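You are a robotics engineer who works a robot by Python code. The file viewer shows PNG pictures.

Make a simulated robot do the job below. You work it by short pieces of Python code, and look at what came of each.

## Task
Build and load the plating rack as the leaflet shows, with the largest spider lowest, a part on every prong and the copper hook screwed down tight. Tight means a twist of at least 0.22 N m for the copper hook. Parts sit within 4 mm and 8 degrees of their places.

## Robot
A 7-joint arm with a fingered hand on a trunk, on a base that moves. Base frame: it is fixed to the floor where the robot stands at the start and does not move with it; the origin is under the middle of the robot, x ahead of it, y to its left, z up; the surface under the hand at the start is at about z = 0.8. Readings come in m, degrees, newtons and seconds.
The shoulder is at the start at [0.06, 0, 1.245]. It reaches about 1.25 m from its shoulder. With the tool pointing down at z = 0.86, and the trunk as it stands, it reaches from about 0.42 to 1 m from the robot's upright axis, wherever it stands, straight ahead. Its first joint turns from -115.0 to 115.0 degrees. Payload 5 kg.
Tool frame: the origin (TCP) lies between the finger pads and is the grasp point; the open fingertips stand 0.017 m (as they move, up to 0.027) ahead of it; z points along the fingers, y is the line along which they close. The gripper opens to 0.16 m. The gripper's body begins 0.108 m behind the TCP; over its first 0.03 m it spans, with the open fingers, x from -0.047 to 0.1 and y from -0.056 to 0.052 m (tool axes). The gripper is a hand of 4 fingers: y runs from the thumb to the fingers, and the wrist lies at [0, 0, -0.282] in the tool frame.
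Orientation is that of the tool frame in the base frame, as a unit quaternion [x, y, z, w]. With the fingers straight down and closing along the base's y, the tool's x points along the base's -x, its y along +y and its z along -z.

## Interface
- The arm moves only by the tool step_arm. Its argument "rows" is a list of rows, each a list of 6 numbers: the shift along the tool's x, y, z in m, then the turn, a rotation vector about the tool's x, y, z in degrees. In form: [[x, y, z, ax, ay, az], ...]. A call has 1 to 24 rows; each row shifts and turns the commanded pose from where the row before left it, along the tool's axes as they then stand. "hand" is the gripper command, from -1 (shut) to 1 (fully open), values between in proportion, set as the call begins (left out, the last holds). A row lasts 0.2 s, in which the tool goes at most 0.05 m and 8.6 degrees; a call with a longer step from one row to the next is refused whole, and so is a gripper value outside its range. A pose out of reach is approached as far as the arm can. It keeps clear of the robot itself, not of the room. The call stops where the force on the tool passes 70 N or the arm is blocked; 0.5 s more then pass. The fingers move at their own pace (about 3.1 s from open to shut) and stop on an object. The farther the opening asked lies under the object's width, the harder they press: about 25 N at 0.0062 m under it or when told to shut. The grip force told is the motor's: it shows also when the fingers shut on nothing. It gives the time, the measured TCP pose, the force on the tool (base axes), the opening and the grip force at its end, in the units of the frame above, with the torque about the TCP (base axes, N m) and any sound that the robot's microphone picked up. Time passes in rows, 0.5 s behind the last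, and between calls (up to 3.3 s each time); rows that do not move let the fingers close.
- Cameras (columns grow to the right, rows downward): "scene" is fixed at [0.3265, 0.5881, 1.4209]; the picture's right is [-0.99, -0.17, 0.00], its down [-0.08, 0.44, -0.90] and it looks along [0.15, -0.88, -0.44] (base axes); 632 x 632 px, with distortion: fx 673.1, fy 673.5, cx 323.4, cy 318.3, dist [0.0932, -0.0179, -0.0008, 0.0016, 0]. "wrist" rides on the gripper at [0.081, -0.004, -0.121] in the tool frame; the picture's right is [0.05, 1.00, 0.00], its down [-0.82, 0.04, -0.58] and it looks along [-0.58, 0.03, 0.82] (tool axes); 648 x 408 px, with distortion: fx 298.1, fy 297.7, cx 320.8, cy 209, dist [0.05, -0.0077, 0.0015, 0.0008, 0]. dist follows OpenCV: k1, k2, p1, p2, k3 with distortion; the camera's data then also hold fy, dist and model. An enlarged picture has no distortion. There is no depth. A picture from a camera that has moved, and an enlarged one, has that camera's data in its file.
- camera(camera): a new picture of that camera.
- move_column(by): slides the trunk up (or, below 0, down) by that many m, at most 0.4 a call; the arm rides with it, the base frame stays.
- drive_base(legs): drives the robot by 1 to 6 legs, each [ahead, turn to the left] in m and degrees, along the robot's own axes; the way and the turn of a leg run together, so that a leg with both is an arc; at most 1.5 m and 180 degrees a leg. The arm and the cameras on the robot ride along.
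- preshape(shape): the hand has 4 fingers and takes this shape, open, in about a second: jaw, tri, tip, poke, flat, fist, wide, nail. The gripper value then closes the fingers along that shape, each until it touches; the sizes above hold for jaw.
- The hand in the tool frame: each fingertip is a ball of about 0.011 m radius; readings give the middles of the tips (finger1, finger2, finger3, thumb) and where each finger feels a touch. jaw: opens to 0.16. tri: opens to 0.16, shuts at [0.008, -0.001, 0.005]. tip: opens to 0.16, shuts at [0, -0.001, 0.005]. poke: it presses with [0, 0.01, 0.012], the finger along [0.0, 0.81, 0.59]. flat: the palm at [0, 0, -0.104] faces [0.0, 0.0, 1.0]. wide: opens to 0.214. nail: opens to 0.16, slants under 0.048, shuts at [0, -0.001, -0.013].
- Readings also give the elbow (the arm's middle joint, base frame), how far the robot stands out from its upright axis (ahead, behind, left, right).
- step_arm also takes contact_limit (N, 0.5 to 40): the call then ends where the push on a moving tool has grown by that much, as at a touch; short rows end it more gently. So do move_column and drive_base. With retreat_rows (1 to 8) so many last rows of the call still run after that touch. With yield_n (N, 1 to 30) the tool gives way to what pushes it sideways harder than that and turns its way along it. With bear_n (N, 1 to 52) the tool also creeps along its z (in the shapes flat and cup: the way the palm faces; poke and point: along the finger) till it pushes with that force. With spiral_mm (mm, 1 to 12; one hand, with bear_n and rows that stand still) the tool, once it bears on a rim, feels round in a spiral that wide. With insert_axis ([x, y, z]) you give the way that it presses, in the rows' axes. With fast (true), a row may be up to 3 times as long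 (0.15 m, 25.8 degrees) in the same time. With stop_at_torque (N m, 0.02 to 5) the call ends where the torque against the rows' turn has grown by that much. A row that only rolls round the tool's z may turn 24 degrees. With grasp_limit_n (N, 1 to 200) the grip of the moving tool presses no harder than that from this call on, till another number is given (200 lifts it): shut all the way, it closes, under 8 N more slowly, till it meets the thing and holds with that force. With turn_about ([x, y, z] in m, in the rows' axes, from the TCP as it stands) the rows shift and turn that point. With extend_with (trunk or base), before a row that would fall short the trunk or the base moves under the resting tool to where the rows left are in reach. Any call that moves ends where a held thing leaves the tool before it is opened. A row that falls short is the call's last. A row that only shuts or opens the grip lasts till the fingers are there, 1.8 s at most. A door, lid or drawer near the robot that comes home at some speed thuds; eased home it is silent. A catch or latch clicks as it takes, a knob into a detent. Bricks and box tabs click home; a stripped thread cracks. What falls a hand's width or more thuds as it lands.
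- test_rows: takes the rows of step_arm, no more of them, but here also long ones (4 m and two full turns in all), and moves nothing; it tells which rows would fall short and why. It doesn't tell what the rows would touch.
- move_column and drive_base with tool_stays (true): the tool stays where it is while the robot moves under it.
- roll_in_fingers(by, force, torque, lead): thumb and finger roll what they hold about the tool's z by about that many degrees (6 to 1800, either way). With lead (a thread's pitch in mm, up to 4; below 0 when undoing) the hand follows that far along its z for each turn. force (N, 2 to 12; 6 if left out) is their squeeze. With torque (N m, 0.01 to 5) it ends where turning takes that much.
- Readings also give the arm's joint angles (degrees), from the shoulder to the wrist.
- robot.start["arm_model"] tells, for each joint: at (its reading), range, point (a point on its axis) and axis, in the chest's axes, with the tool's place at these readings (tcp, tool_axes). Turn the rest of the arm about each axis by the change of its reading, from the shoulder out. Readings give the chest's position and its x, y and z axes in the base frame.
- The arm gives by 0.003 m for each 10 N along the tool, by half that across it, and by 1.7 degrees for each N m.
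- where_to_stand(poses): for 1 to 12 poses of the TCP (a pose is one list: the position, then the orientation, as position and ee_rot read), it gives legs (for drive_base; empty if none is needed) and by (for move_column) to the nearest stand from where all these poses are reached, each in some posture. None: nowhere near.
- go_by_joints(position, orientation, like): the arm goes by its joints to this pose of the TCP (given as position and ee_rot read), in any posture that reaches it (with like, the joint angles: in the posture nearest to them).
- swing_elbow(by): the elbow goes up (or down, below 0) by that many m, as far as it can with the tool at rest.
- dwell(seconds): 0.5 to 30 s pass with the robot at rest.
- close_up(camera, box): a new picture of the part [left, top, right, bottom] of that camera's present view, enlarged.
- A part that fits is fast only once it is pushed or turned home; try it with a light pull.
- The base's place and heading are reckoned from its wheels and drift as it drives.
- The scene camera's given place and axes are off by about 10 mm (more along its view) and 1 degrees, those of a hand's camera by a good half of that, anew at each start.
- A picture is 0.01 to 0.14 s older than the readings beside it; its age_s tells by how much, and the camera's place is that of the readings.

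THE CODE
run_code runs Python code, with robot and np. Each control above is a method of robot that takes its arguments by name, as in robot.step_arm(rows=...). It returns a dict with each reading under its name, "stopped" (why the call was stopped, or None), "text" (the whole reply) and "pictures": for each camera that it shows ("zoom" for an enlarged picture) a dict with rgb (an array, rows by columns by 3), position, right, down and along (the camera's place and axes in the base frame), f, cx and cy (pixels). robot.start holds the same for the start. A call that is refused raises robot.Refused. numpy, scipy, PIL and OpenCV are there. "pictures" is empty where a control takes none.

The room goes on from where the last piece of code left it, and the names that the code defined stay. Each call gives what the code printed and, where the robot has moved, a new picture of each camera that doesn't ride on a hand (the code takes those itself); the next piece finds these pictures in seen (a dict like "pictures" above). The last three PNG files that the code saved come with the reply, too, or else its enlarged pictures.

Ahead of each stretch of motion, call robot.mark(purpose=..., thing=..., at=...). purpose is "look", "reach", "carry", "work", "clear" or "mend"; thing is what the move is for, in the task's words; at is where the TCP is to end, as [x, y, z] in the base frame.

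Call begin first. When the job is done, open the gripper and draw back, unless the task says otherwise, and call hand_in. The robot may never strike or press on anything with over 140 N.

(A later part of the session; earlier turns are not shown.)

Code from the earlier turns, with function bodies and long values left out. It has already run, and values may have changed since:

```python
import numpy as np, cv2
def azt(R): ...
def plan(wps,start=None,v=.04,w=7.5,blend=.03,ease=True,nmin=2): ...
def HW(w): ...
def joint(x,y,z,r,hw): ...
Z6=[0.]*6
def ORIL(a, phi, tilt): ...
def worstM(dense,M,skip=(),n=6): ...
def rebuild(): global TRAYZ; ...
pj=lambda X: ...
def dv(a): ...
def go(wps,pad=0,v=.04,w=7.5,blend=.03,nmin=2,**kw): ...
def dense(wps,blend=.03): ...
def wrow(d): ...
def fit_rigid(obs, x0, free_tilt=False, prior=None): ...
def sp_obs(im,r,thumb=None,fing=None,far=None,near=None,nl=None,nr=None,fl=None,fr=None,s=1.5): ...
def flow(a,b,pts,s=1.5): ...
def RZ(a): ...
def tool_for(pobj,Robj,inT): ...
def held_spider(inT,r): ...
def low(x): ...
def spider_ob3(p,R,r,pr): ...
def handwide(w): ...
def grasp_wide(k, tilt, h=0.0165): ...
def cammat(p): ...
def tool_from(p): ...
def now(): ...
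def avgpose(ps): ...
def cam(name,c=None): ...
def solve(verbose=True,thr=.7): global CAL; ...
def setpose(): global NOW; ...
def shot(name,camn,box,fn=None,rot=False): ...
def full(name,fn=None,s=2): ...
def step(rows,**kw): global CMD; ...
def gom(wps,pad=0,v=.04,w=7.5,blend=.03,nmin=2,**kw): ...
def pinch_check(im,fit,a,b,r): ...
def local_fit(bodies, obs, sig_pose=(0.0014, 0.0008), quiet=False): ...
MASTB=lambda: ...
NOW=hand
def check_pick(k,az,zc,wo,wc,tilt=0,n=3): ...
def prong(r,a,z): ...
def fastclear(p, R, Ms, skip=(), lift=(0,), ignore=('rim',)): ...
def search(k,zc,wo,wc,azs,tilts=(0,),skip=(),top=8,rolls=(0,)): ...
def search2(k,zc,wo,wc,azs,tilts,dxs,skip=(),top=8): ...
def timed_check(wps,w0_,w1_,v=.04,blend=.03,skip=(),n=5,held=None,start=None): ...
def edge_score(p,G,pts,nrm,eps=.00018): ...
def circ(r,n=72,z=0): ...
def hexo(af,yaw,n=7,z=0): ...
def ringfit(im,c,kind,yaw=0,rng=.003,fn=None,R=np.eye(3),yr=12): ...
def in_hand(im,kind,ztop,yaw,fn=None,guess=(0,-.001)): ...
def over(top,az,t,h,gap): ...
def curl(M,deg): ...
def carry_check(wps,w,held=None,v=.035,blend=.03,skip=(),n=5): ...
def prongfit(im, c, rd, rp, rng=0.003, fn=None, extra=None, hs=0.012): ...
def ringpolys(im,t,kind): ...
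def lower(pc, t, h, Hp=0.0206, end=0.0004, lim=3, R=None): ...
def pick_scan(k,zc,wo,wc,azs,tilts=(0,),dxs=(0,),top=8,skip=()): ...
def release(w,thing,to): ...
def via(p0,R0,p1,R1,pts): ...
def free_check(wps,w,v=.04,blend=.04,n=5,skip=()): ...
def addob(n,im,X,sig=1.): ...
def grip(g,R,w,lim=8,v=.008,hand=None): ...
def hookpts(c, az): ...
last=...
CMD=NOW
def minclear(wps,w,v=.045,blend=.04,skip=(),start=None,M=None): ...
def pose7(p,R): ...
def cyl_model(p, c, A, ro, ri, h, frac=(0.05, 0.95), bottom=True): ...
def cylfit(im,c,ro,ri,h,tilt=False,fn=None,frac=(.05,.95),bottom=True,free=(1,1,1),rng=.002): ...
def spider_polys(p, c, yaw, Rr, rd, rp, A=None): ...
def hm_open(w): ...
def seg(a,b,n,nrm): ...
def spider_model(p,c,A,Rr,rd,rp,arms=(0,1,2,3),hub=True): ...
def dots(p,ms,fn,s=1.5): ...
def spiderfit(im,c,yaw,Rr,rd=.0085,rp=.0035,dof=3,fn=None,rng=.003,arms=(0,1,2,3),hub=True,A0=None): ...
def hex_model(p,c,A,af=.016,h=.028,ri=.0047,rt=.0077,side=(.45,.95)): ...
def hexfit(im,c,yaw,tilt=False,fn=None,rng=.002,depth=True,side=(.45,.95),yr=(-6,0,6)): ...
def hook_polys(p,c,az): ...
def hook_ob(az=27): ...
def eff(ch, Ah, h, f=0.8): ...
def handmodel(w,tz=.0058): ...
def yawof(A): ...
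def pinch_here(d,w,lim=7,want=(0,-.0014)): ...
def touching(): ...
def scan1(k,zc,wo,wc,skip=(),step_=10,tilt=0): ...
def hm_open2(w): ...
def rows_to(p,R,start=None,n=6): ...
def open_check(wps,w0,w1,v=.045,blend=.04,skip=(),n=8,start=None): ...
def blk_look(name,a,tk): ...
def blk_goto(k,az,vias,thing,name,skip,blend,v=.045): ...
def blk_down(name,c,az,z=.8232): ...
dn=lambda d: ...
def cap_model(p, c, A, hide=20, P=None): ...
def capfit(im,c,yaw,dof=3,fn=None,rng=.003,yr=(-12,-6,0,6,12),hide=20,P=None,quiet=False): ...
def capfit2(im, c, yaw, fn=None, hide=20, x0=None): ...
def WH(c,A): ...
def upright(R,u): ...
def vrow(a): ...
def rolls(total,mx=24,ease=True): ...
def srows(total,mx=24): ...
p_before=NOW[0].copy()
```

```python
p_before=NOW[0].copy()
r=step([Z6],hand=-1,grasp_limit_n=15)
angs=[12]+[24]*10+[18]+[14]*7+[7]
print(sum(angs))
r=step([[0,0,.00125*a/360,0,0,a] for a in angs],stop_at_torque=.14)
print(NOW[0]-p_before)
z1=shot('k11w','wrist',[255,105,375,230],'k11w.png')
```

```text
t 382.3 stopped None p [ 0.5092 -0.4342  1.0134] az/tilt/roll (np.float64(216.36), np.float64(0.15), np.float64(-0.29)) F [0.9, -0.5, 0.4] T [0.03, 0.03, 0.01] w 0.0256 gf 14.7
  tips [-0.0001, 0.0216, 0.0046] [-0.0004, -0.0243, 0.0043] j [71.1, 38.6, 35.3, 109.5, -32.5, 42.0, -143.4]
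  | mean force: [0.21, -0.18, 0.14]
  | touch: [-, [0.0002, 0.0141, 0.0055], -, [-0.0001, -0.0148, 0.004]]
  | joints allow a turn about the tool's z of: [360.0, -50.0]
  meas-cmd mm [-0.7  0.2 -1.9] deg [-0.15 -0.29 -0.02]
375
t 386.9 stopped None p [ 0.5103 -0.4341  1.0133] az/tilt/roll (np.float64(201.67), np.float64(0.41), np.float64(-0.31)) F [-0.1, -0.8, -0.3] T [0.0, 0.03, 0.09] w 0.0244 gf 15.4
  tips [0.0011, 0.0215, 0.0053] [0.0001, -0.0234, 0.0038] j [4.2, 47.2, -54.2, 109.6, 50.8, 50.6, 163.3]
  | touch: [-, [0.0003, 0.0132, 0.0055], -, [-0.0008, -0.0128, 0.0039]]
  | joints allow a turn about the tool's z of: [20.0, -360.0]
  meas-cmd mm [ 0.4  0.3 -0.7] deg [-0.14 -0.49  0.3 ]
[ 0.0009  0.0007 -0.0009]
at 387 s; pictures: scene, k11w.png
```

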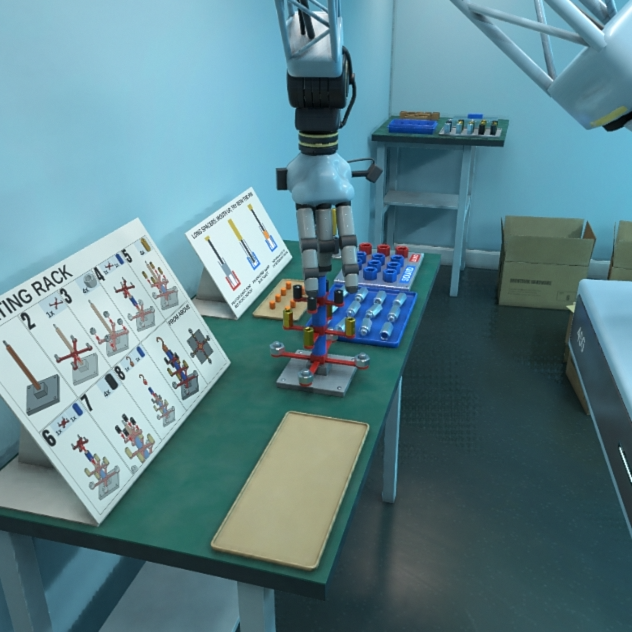

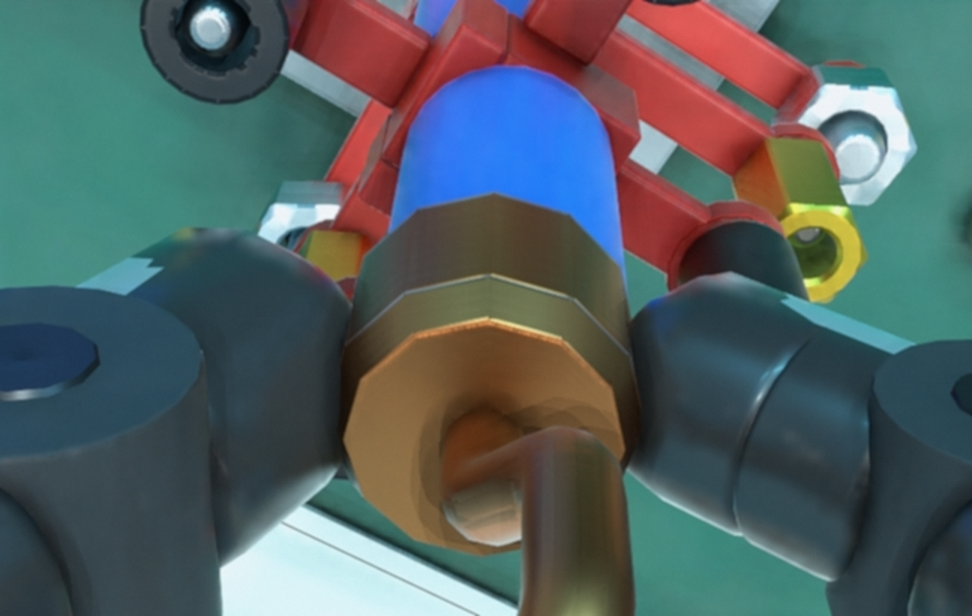

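```python
cc,A,sc=capfit('k11w',[.5097,-.4338,.998],201,dof=4,rng=.002,yr=(-4,0,4))
robot.mark(purpose='work',thing='copper hook',at=[.5098,-.434,1.013])
r=step([Z6]+rolls(-195),hand=HW(.041))
z2=shot('k12s','scene',[295,235,345,285],'k12s.png')
z1=shot('k12w','wrist',[255,105,375,230],'k12w.png')
cc,A,sc=capfit('k12w',[.5097,-.4338,.998],21.6,dof=4,rng=.002,yr=(-4,0,4))
```

```text
cap [ 0.5098 -0.4352  0.9982] yaw 202.7 lean [0. 0.] score 6.01 in tool [ 0.87 -0.66 15.37]
t 391.1 stopped None p [ 0.509  -0.4336  1.0128] az/tilt/roll (np.float64(36.58), np.float64(0.11), np.float64(0.33)) F [-0.2, -0.1, 0.4] T [-0.03, 0.0, -0.01] w 0.041 gf 0.0
  tips [0.0, 0.0314, 0.0058] [-0.0005, -0.0328, 0.0042] j [36.5, 33.9, -9.4, 109.4, 8.4, 37.2, 2.4]
  | joints allow a turn about the tool's z of: [210.0, -230.0]
  meas-cmd mm [-0.9  0.8 -1.2] deg [-0.33 -0.11  0.2 ]
cap [ 0.5091 -0.433   0.9975] yaw 24.3 lean [0. 0.] score 6.6 in tool [ 0.74 -1.33 16.15]
at 391 s; pictures: scene, k12s.png, k12w.png
```

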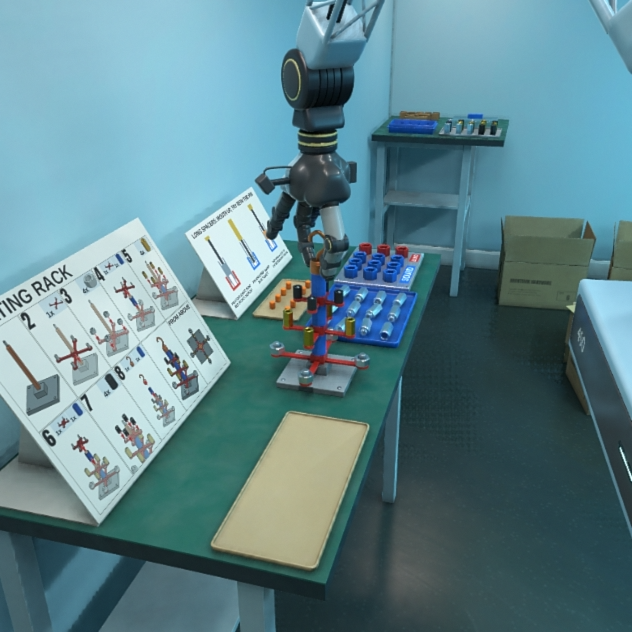

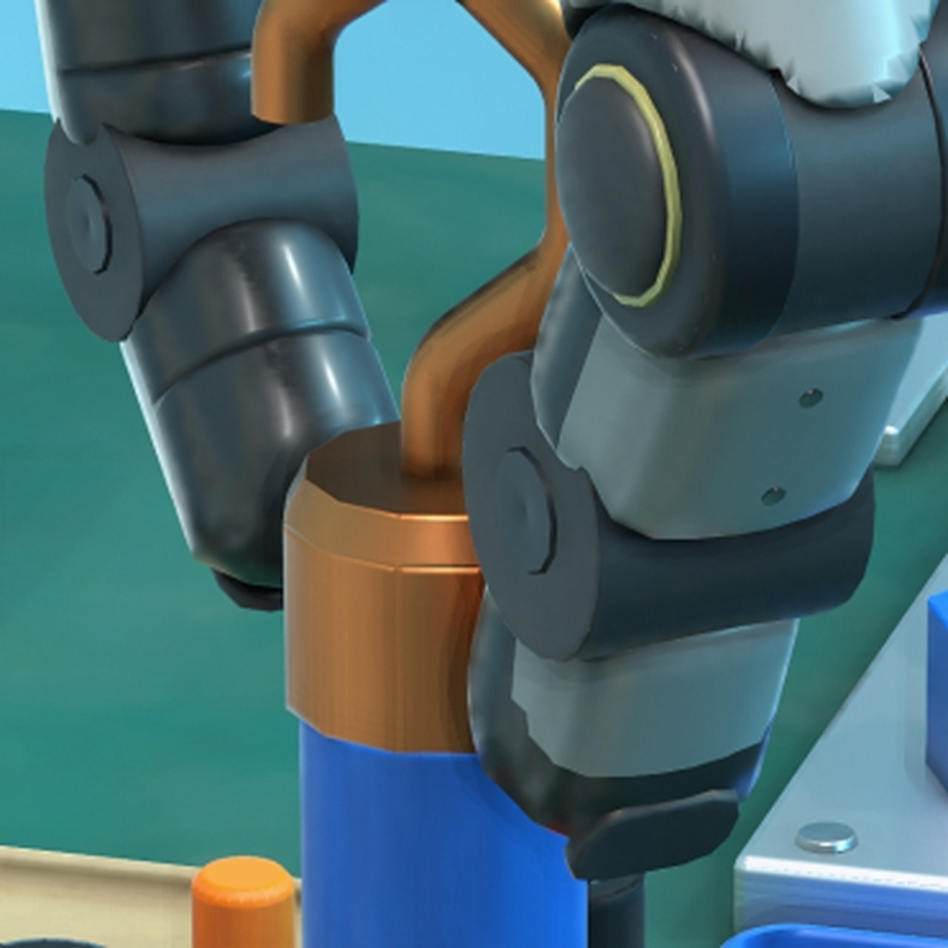

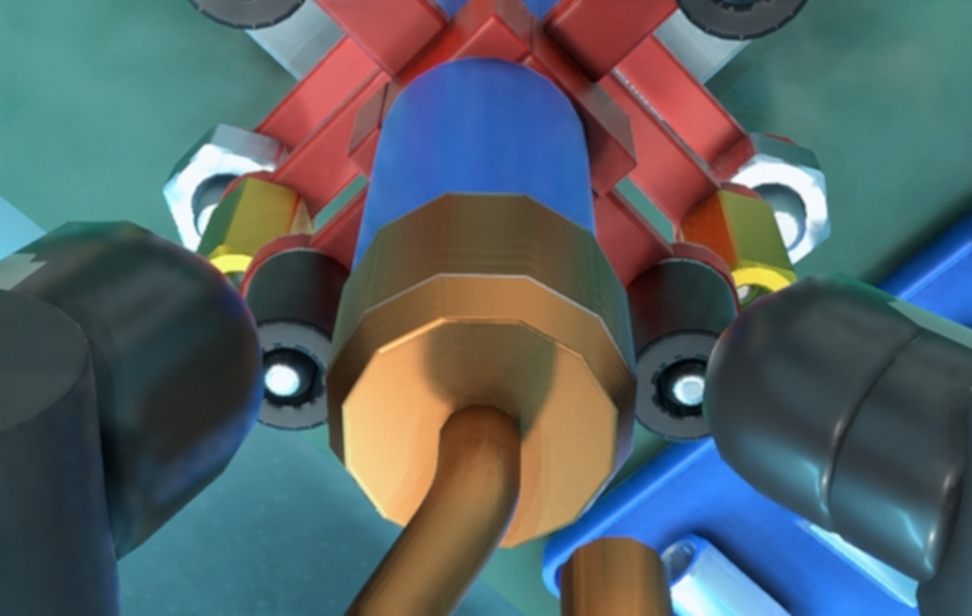

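```python
def mt(n=1):
    return last['wrist_torque']
robot.mark(purpose='work',thing='copper hook',at=[.5098,-.434,1.0125])
r=step([[.0004,-.0004,0,0,0,-2],Z6],hand=-1,grasp_limit_n=25)
az0=azt(NOW[1])[0]
r=step([[0,0,.00125*8/360,0,0,8]]*24,stop_at_torque=.2)
print('turned',az0-azt(NOW[1])[0])
z1=shot('k13w','wrist',[255,105,375,230],'k13w.png')
z2=shot('k13s','scene',[295,235,345,285],'k13s.png')
print(r['text'])
```

```text
t 391.9 stopped None p [ 0.509  -0.4332  1.0137] az/tilt/roll (np.float64(38.54), np.float64(0.18), np.float64(0.18)) F [-0.5, -0.2, 0.0] T [-0.03, 0.0, -0.01] w 0.0263 gf 0.0
  tips [-0.0002, 0.0234, 0.0064] [0.0004, -0.0265, 0.0041] j [36.9, 33.8, -8.9, 109.5, 8.0, 37.1, 0.9]
  | touch: [-, [-0.0001, 0.014, 0.0074], -, [-0.0005, -0.0141, 0.0044]]
  | joints allow a turn about the tool's z of: [220.0, -230.0]
  meas-cmd mm [-1.   0.7 -0.3] deg [-0.25  0.03  0.16]
t 394.2 stopped stopped in row 8: the torque grew by the amount asked; the commanded pose is now the measured one p [ 0.5099 -0.4328  1.0112] az/tilt/roll (np.float64(-18.76), np.float64(-0.28), np.float64(0.3)) F [-1.4, -1.1, -0.4] T [-0.08, 0.0, 0.12] w 0.022 gf 25.2
  tips [0.0004, 0.021, 0.0062] [-0.0001, -0.0216, 0.0033] j [25.7, 35.6, -23.3, 109.7, 21.6, 38.4, 46.6]
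  | touch: [-, [0.0, 0.0133, 0.0063], -, [0.0002, -0.0127, 0.0034]]
  | joints allow a turn about the tool's z of: [160.0, -290.0]
  | stopped in row 8: the torque grew by the amount asked; the commanded pose is now the measured one
turned 57.31999999999999
time: 394.2
position: [0.5099, -0.4328, 1.0112]
ee_rot: [0.987, -0.163, 0.002, 0.003]
contact_force: [-1.4, -1.1, -0.4]
wrist_torque: [-0.08, 0.0, 0.12]
grip_width: 0.022
gripper_force: 25.2
shape: tip
fingertips: [[0.0297, 0.0942, 0.0047], [0.0004, 0.021, 0.0062], [-0.0303, 0.0951, 0.0042], [-0.0001, -0.0216, 0.0033]]
touch: [-, [0.0, 0.0133, 0.0063], -, [0.0002, -0.0127, 0.0034]]
joint angles: [25.7, 35.6, -23.3, 109.7, 21.6, 38.4, 46.6]
elbow: [0.3423, -0.1537, 1.6272]
joints allow a turn about the tool's z of: [160.0, -290.0]
trunk travel left (down, up): [-0.6, 0.39]
robot x, y, heading: [0.0031, 0.0021, -0.1]
stands out: [0.615, 0.31, 0.35, 0.549]
chest position: [-0.0012, 0.0, 1.2457]
chest axes: [[1.0, 0.0001, -0.0001], [-0.0001, 1.0, 0.0001], [0.0001, -0.0001, 1.0]]
stopped in row 8: the torque grew by the amount asked; the commanded pose is now the measured one
at 394 s; pictures: scene, k13w.png, k13s.png
```

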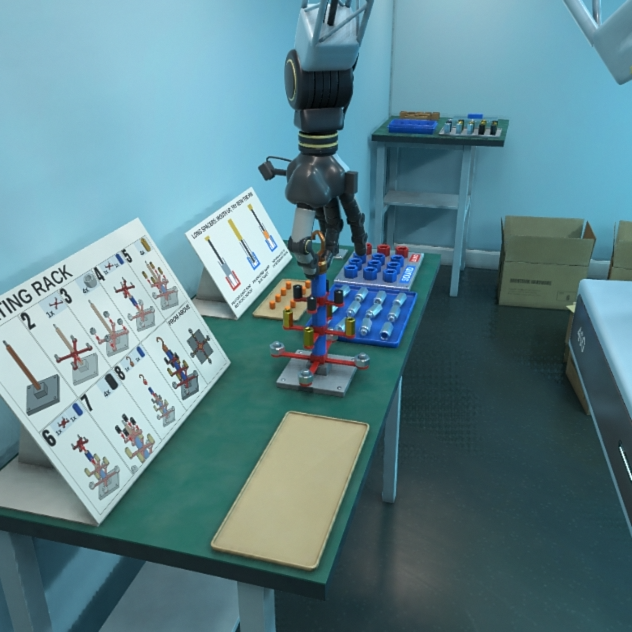

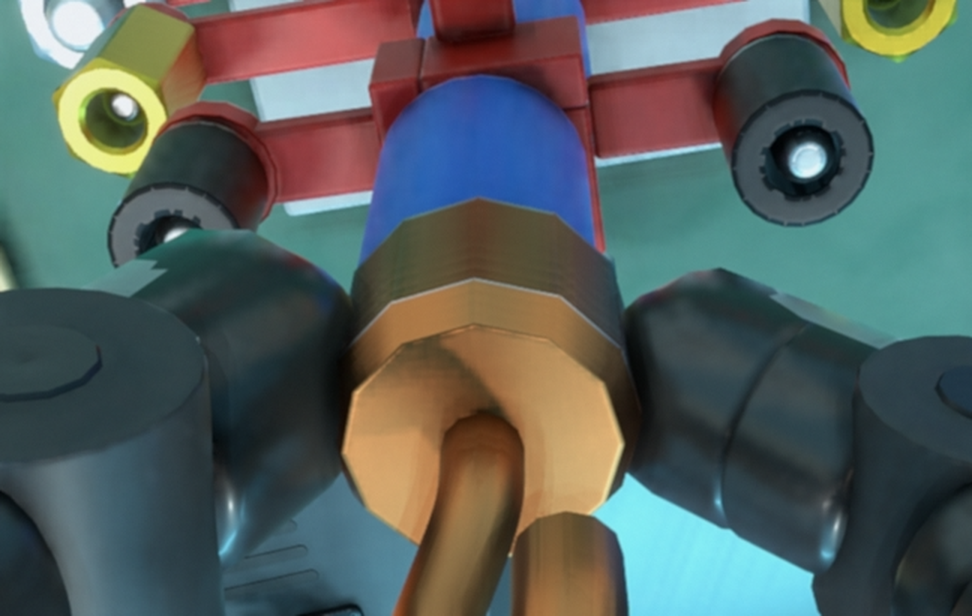

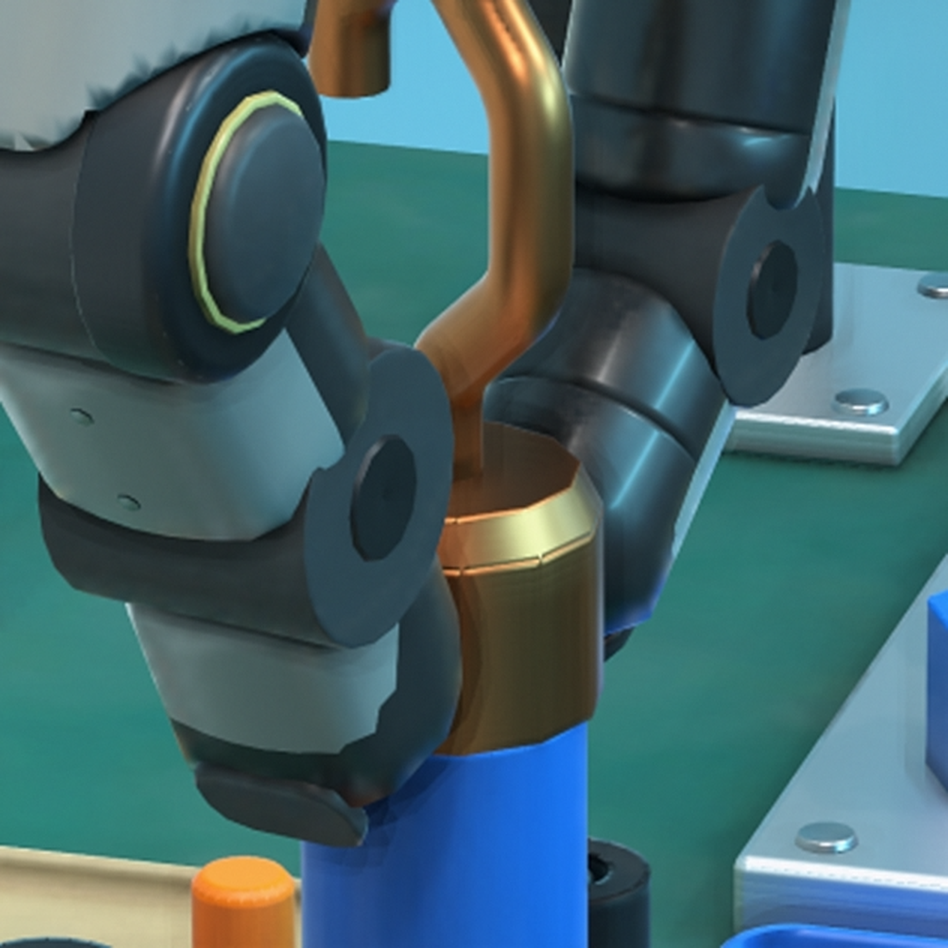

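```python
cc,A,sc=capfit('k13w',[.5097,-.4338,.9975],-18,dof=4,rng=.002,yr=(-4,0,4))
az0=azt(NOW[1])[0]
r=step([[0,0,0,0,0,3]]*9,stop_at_torque=.2)
print('turned',az0-azt(NOW[1])[0])
z1=shot('k14w','wrist',[255,105,375,230],'k14w.png')
z2=shot('k14s','scene',[295,235,345,285],'k14s.png')
cc,A,sc=capfit('k14w',[.5097,-.4338,.9975],-22,dof=4,rng=.002,yr=(-12,-8,-4,0,4))
print(r['text'])
```

```text
cap [ 0.5106 -0.4325  0.9968] yaw -13.5 lean [0. 0.] score 5.79 in tool [ 0.12 -1.07 15.43]
t 395.9 stopped stopped in row 5: the torque grew by the amount asked; the commanded pose is now the measured one p [ 0.5097 -0.4328  1.0112] az/tilt/roll (np.float64(-28.71), np.float64(-0.36), np.float64(0.5)) F [-1.4, 0.5, 0.8] T [-0.06, 0.03, 0.22] w 0.0217 gf 24.9
  tips [0.0004, 0.021, 0.0062] [-0.0001, -0.0216, 0.0033] j [23.6, 36.2, -26.0, 109.7, 23.8, 38.9, 55.0]
  | touch: [-, [-0.0002, 0.0132, 0.0057], -, [-0.0005, -0.0131, 0.0036]]
  | joints allow a turn about the tool's z of: [150.0, -300.0]
  | stopped in row 5: the torque grew by the amount asked; the commanded pose is now the measured one
turned 10.030000000000001
cap [ 0.5101 -0.4327  0.9963] yaw -19.6 lean [0. 0.] score 5.8 in tool [-0.18 -1.09 16.33]
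time: 395.9
position: [0.5097, -0.4328, 1.0112]
ee_rot: [0.969, -0.248, 0.002, 0.005]
contact_force: [-1.4, 0.5, 0.8]
wrist_torque: [-0.06, 0.03, 0.22]
grip_width: 0.0217
gripper_force: 24.9
shape: tip
fingertips: [[0.0297, 0.0942, 0.0047], [0.0004, 0.021, 0.0062], [-0.0297, 0.0954, 0.0048], [-0.0001, -0.0216, 0.0033]]
touch: [-, [-0.0002, 0.0132, 0.0057], -, [-0.0005, -0.0131, 0.0036]]
joint angles: [23.6, 36.2, -26.0, 109.7, 23.8, 38.9, 55.0]
elbow: [0.3518, -0.1476, 1.6277]
joints allow a turn about the tool's z of: [150.0, -300.0]
trunk travel left (down, up): [-0.6, 0.39]
robot x, y, heading: [0.0031, 0.0021, -0.1]
stands out: [0.61, 0.31, 0.35, 0.548]
chest position: [-0.0012, 0.0001, 1.2457]
chest axes: [[1.0, 0.0, -0.0001], [0.0, 1.0, 0.0], [0.0001, 0.0, 1.0]]
stopped in row 5: the torque grew by the amount asked; the commanded pose is now the measured one
at 396 s; pictures: scene, k14w.png, k14s.png
```

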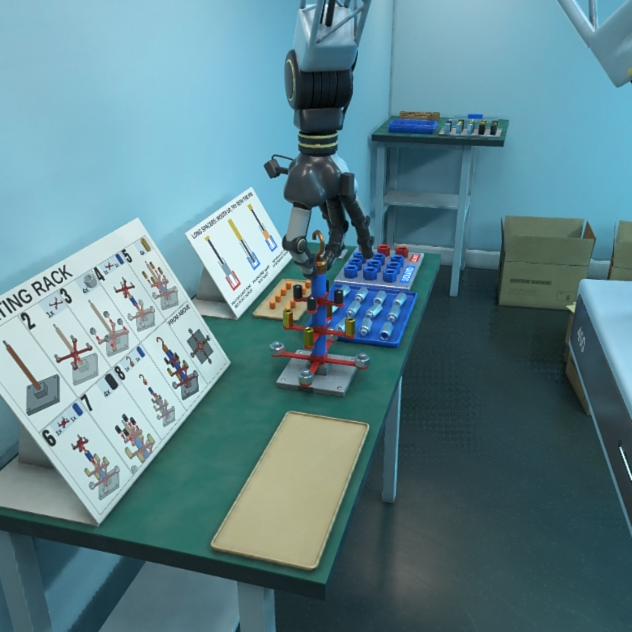

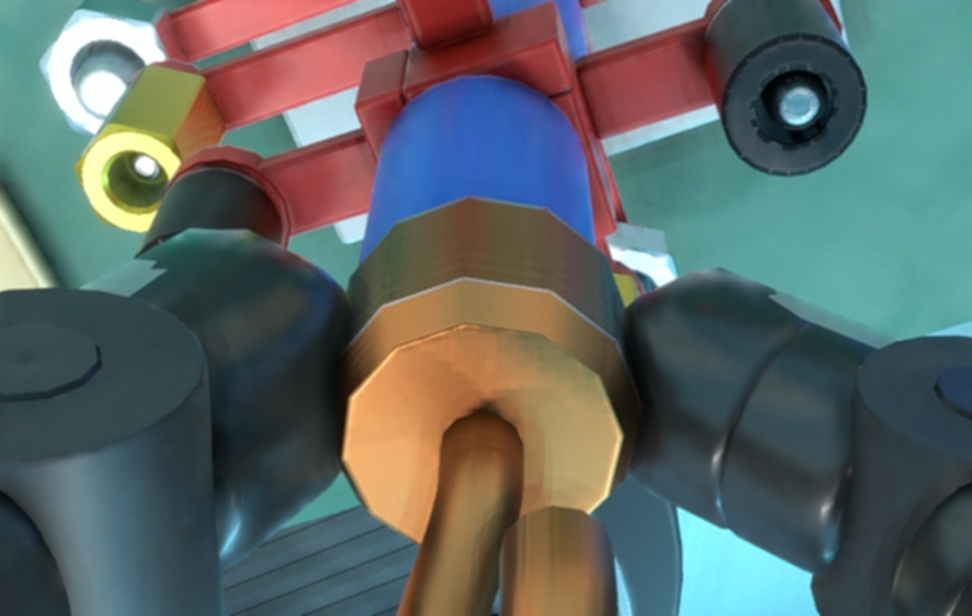

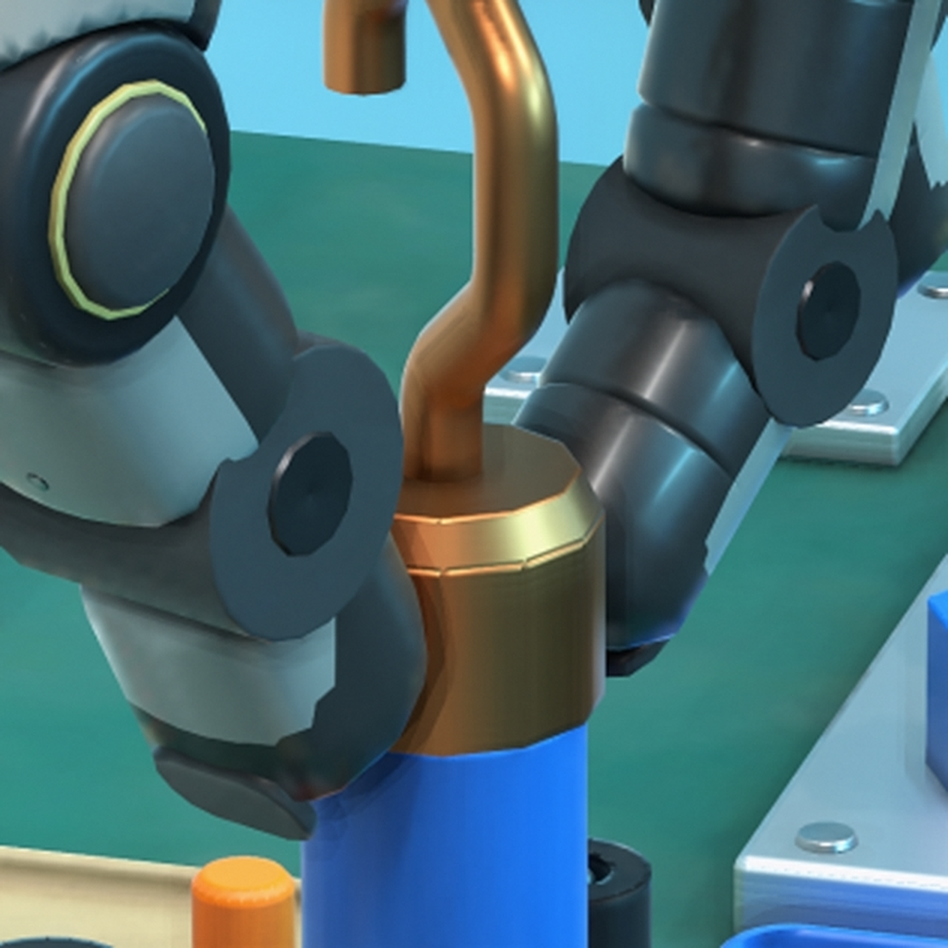

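```python
az0=azt(NOW[1])[0]
r=step([[0,0,0,0,0,2]]*6,stop_at_torque=.16)
print('turned',az0-azt(NOW[1])[0])
z1=shot('k15w','wrist',[255,105,375,230],'k15w.png')
z2=shot('k15s','scene',[295,235,345,285],'k15s.png')
cc,A,sc=capfit('k15w',[.5097,-.4338,.9975],-25,dof=4,rng=.002,yr=(-8,-4,0,4))
print(r['text'])
```

```text
t 397.3 stopped stopped in row 4: the torque grew by the amount asked; the commanded pose is now the measured one p [ 0.5098 -0.4328  1.0112] az/tilt/roll (np.float64(-34.55), np.float64(-0.42), np.float64(0.59)) F [-0.3, 0.4, -0.5] T [-0.03, 0.05, 0.26] w 0.0217 gf 24.9
  tips [0.0004, 0.021, 0.0062] [-0.0001, -0.0216, 0.0033] j [22.3, 36.6, -27.6, 109.7, 25.0, 39.2, 59.9]
  | touch: [-, [-0.0001, 0.0134, 0.0065], -, [0.001, -0.0131, 0.0039]]
  | joints allow a turn about the tool's z of: [140.0, -300.0]
  | stopped in row 4: the torque grew by the amount asked; the commanded pose is now the measured one
turned 5.760000000000002
cap [ 0.5103 -0.4333  0.997 ] yaw -28.0 lean [0. 0.] score 5.49 in tool [ 0.11 -1.09 15.56]
time: 397.3
position: [0.5098, -0.4328, 1.0112]
ee_rot: [0.955, -0.297, 0.002, 0.006]
contact_force: [-0.3, 0.4, -0.5]
wrist_torque: [-0.03, 0.05, 0.26]
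grip_width: 0.0217
gripper_force: 24.9
shape: tip
fingertips: [[0.0297, 0.0942, 0.0047], [0.0004, 0.021, 0.0062], [-0.0297, 0.0954, 0.0048], [-0.0001, -0.0216, 0.0033]]
touch: [-, [-0.0001, 0.0134, 0.0065], -, [0.001, -0.0131, 0.0039]]
joint angles: [22.3, 36.6, -27.6, 109.7, 25.0, 39.2, 59.9]
elbow: [0.356, -0.1424, 1.6221]
joints allow a turn about the tool's z of: [140.0, -300.0]
trunk travel left (down, up): [-0.6, 0.39]
robot x, y, heading: [0.0031, 0.0021, -0.1]
stands out: [0.606, 0.31, 0.35, 0.545]
chest position: [-0.0012, 0.0, 1.2457]
chest axes: [[1.0, 0.0, -0.0001], [0.0, 1.0, 0.0], [0.0001, 0.0, 1.0]]
stopped in row 4: the torque grew by the amount asked; the commanded pose is now the measured one
at 397 s; pictures: scene, k15w.png, k15s.png
```

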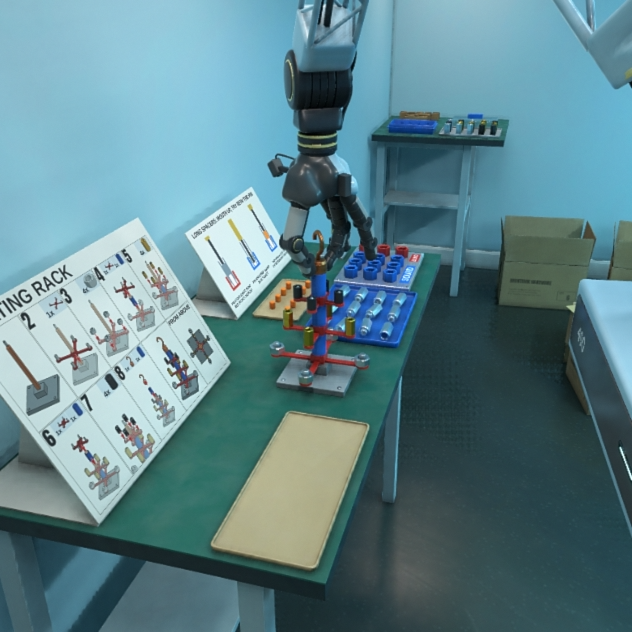

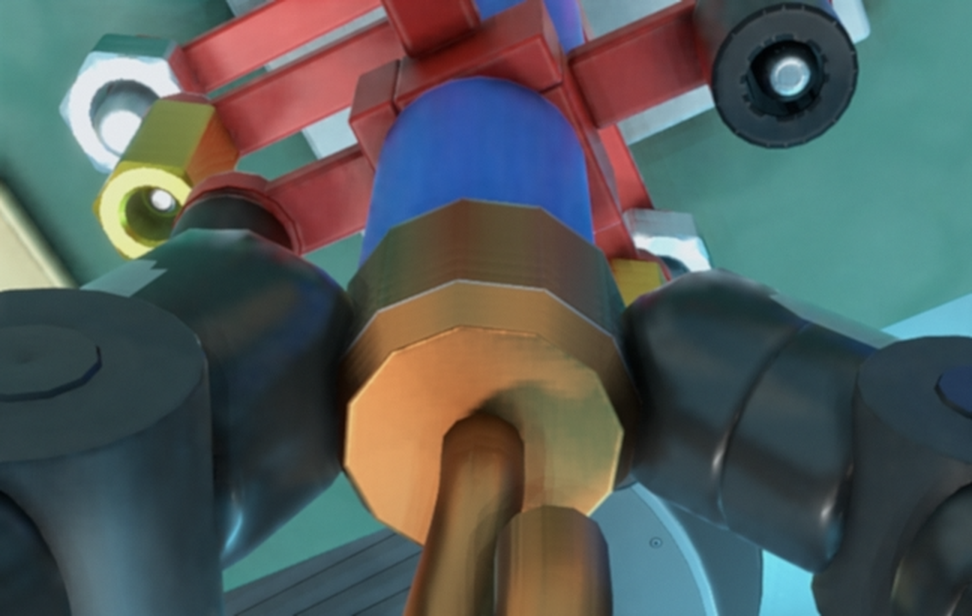

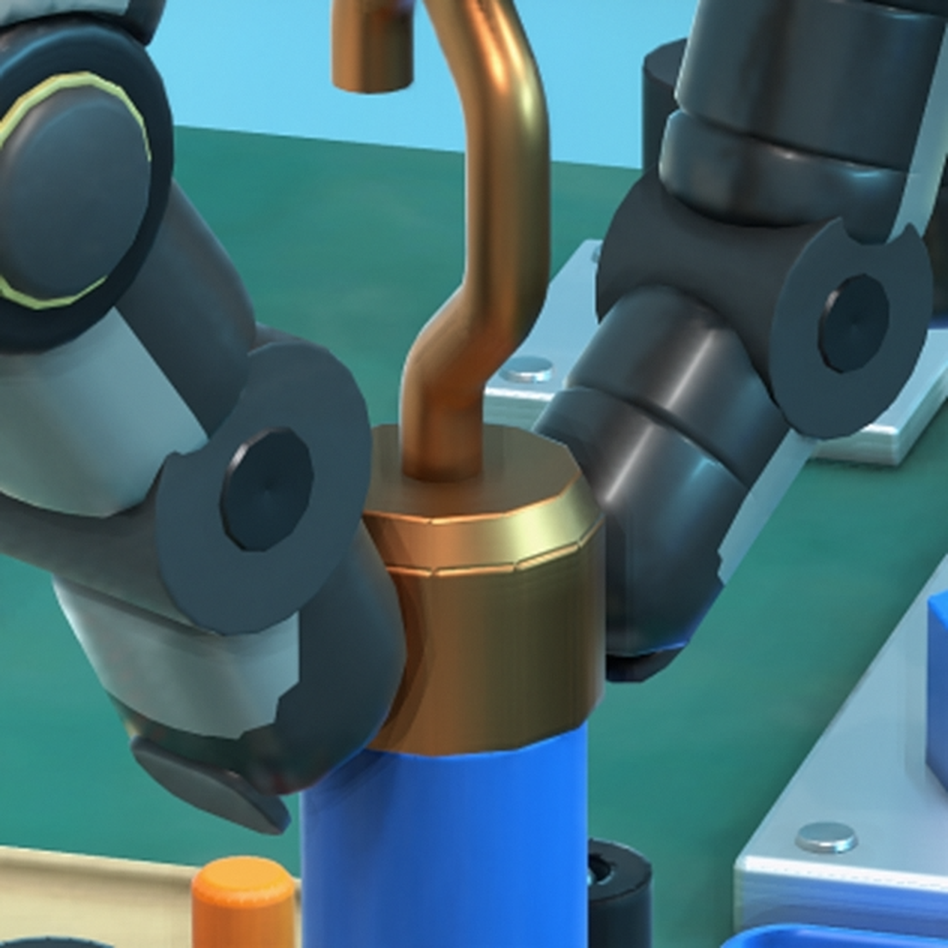

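```python
az0=azt(NOW[1])[0]
r=step([[0,0,0,0,0,2],[0,0,0,0,0,2],[0,0,0,0,0,2],[0,0,0,0,0,1.5]],stop_at_torque=.25)
print('turned',az0-azt(NOW[1])[0])
z1=shot('k16w','wrist',[255,105,375,230],'k16w.png')
z2=shot('k16s','scene',[295,235,345,285],'k16s.png')
print(r['text'])
```

```text
t 398.9 stopped None p [ 0.51   -0.4329  1.0112] az/tilt/roll (np.float64(-42.2), np.float64(-0.49), np.float64(0.3)) F [-0.3, 1.5, 0.0] T [-0.07, 0.03, 0.38] w 0.0217 gf 25.4
  tips [0.0004, 0.021, 0.0062] [0.0001, -0.0229, 0.0034] j [21.1, 36.9, -29.3, 109.7, 26.9, 39.6, 65.8]
  | touch: [-, [-0.0011, 0.0136, 0.006], -, [0.0002, -0.0133, 0.0041]]
  | joints allow a turn about the tool's z of: [130.0, -310.0]
  meas-cmd mm [ 0.4  1.1 -1.4] deg [ 0.15 -0.19 -0.14]
turned 7.57
time: 398.9
position: [0.51, -0.4329, 1.0112]
ee_rot: [0.933, -0.36, 0.003, 0.004]
contact_force: [-0.3, 1.5, 0.0]
wrist_torque: [-0.07, 0.03, 0.38]
grip_width: 0.0217
gripper_force: 25.4
shape: tip
fingertips: [[0.0297, 0.0942, 0.0047], [0.0004, 0.021, 0.0062], [-0.0297, 0.0954, 0.0048], [0.0001, -0.0229, 0.0034]]
touch: [-, [-0.0011, 0.0136, 0.006], -, [0.0002, -0.0133, 0.0041]]
joint angles: [21.1, 36.9, -29.3, 109.7, 26.9, 39.6, 65.8]
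elbow: [0.3619, -0.1367, 1.6221]
joints allow a turn about the tool's z of: [130.0, -310.0]
trunk travel left (down, up): [-0.6, 0.39]
robot x, y, heading: [0.0031, 0.0021, -0.1]
stands out: [0.599, 0.31, 0.35, 0.541]
chest position: [-0.0013, 0.0, 1.2457]
chest axes: [[1.0, 0.0, 0.0], [0.0, 1.0, 0.0], [0.0, 0.0, 1.0]]
at 399 s; pictures: scene, k16w.png, k16s.png
```

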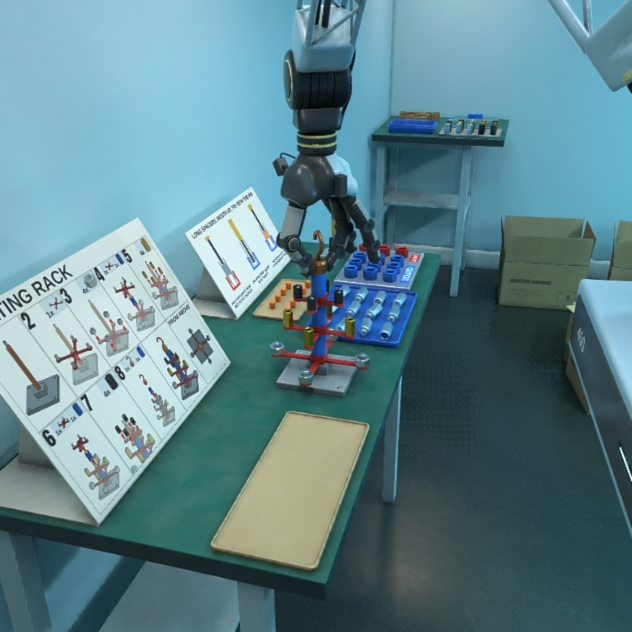

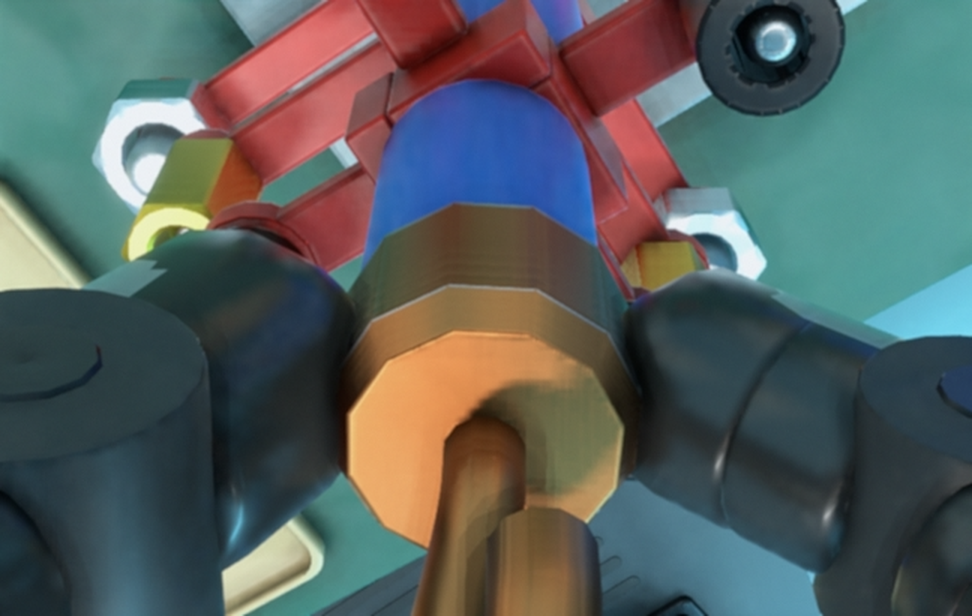

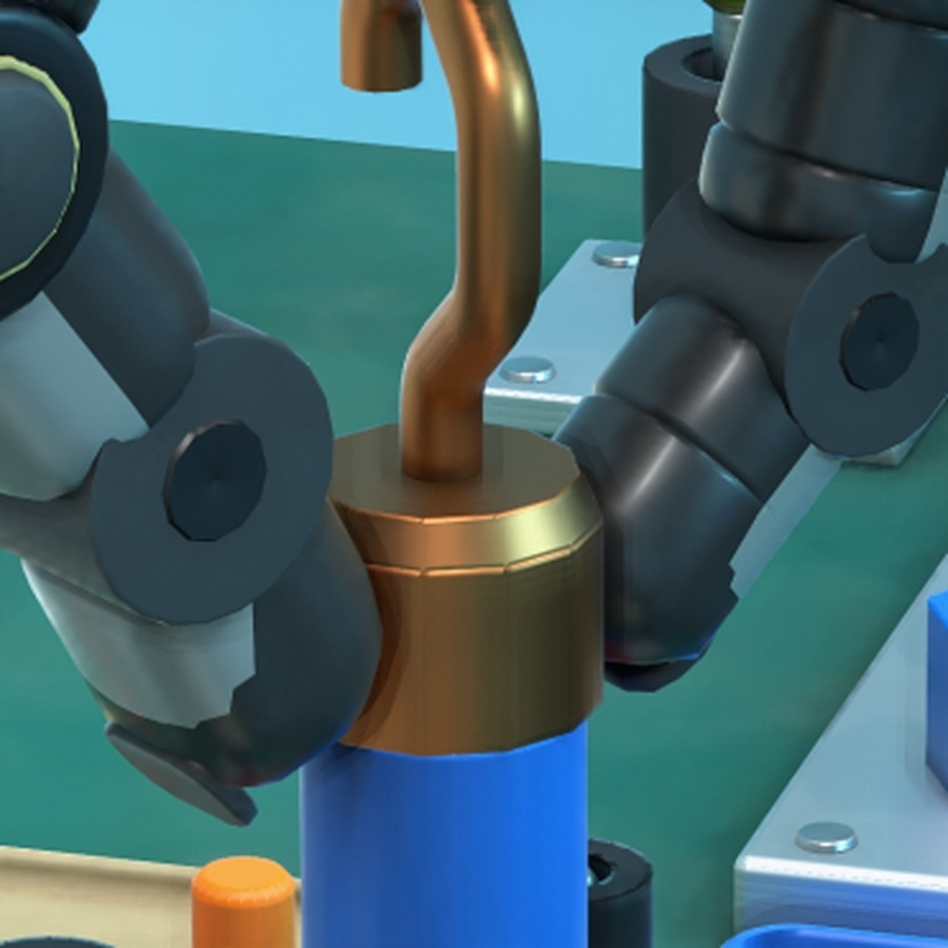

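```python
to=np.array([.495,-.42,1.20])
release(.05,'copper hook',to)
R=CMD[1];p=CMD[0]
rows,_,_=plan([(p+[0,0,.10],R),(to,R)],start=CMD,v=.035,w=7.5,blend=.03)
r=step(rows,hand=1)
z2=shot('f1s','scene',[255,215,385,405],'f1s.png')
z1=shot('f1w','wrist',[200,0,450,200],'f1w.png')
z3=shot('f1l','scene',[0,210,240,530],'f1l.png')
```

```text
t 400.8 stopped None p [ 0.5102 -0.4329  1.011 ] az/tilt/roll (np.float64(-42.82), np.float64(-0.59), np.float64(0.26)) F [0.0, -0.5, -0.6] T [-0.02, 0.02, -0.01] w 0.0511 gf 0.1
  tips [0.0003, 0.0364, 0.0061] [-0.0002, -0.0374, 0.0046] j [21.0, 37.0, -29.4, 109.7, 27.1, 39.7, 66.2]
  | mean force: [-0.43, 0.09, 0.38]
  | joints allow a turn about the tool's z of: [130.0, -310.0]
  meas-cmd mm [ 0.6  1.1 -1.6] deg [ 0.11 -0.3  -0.75]
t 402.7 stopped None p [ 0.4961 -0.4192  1.1974] az/tilt/roll (np.float64(-42.82), np.float64(-0.64), np.float64(0.37)) F [-0.7, 0.0, 0.6] T [0.0, 0.0, 0.01] w 0.1594 gf 0.1
  tips [0.0005, 0.0908, 0.0063] [-0.0004, -0.0919, 0.004] j [13.2, 22.0, -37.9, 106.2, 15.8, 56.5, 75.0]
  | joints allow a turn about the tool's z of: [140.0, -270.0]
  meas-cmd mm [ 1.1  0.8 -2.6] deg [ 0.01 -0.26 -0.75]
at 403 s; pictures: scene, f1s.png, f1w.png, f1l.png
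```

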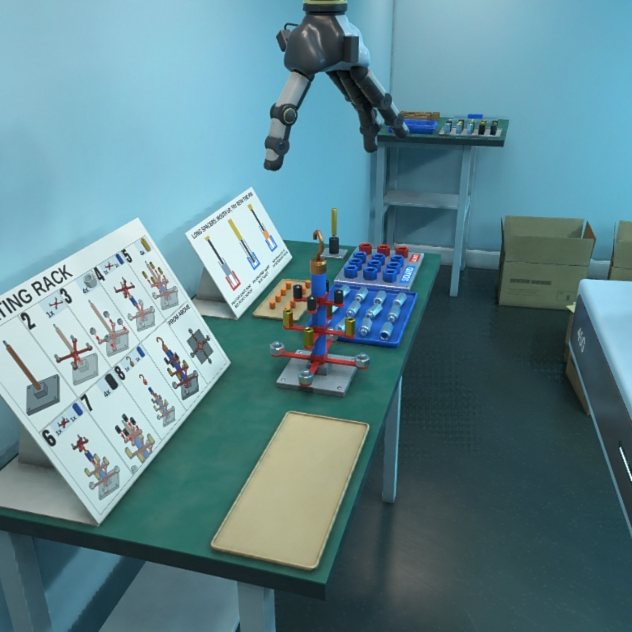

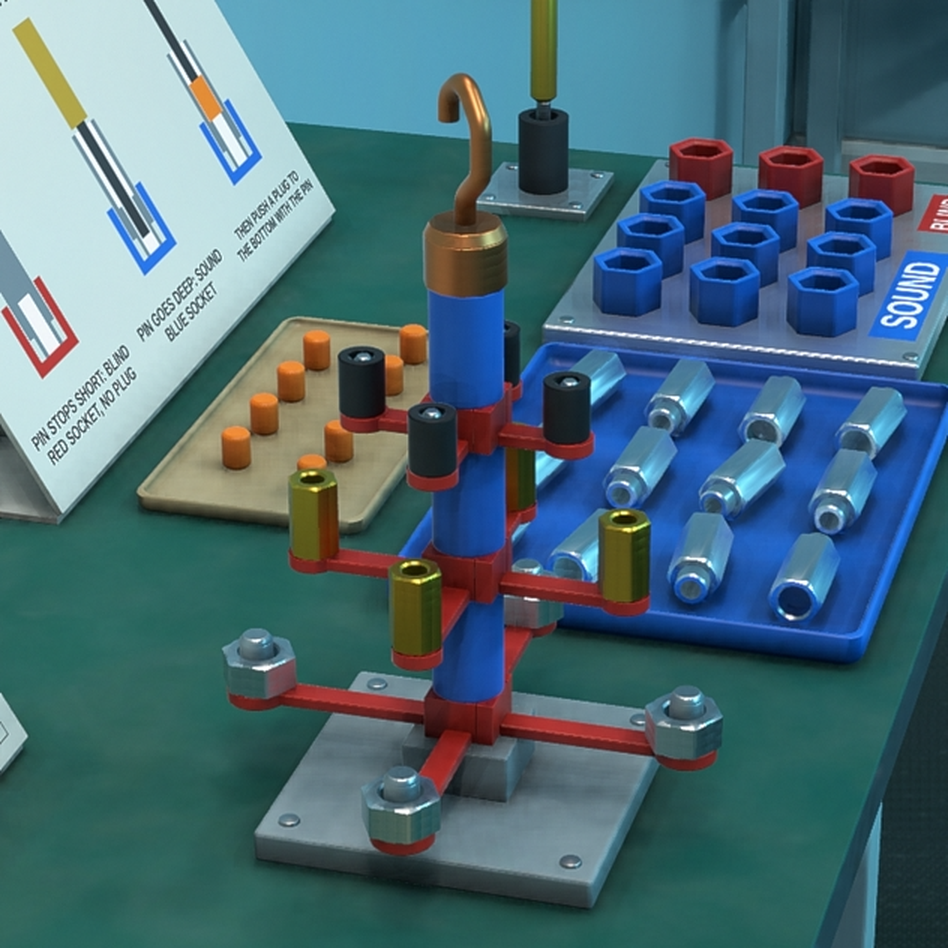

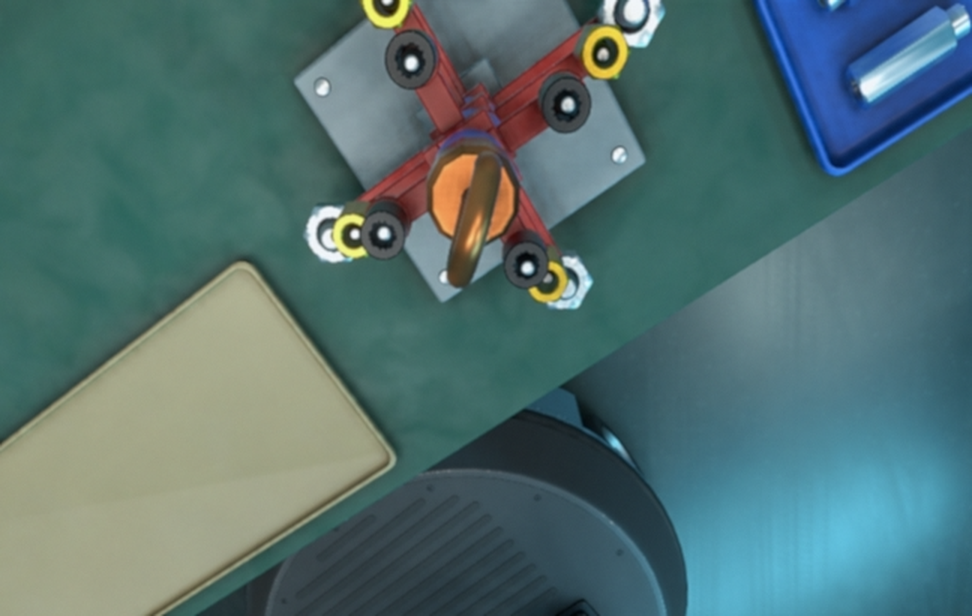

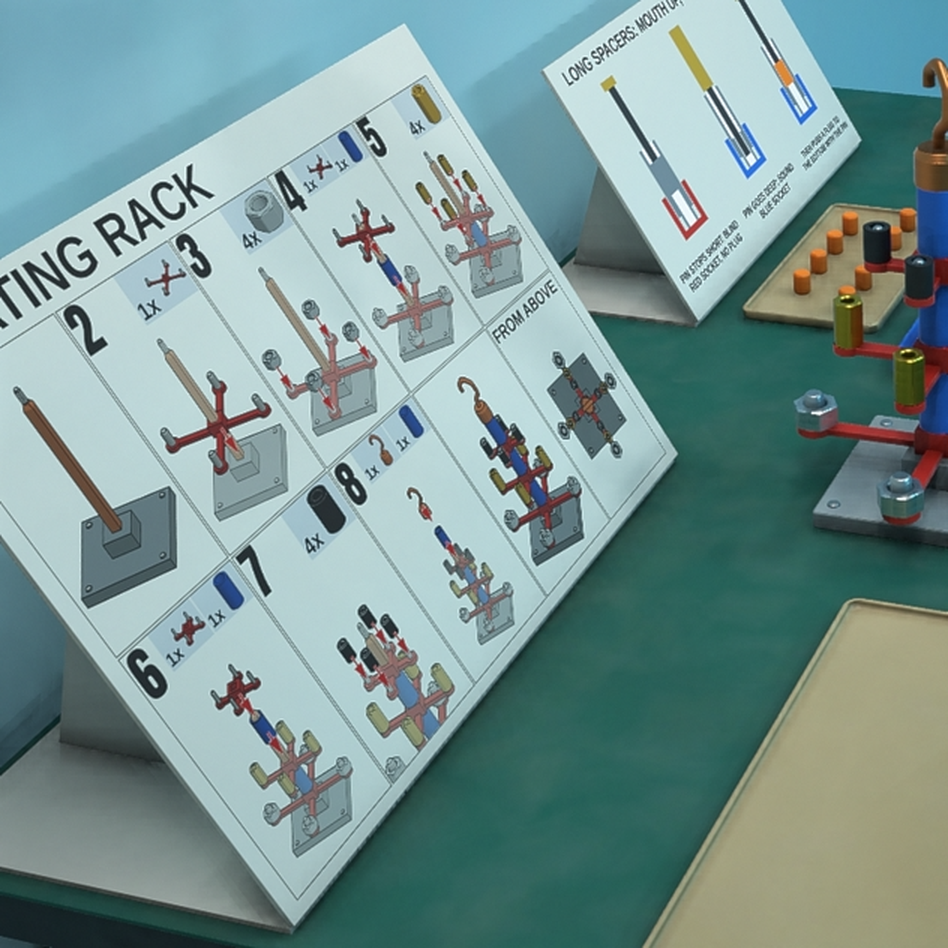

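```python
z2=shot('f2s','scene',[295,235,345,285],'f2s.png')
z3=shot('f2l','scene',[150,305,235,405],'f2l.png')
z1=shot('f2w','wrist',[265,0,385,95],'f2w.png')
```

```text
at 403 s; pictures: f2s.png, f2l.png, f2w.png
```

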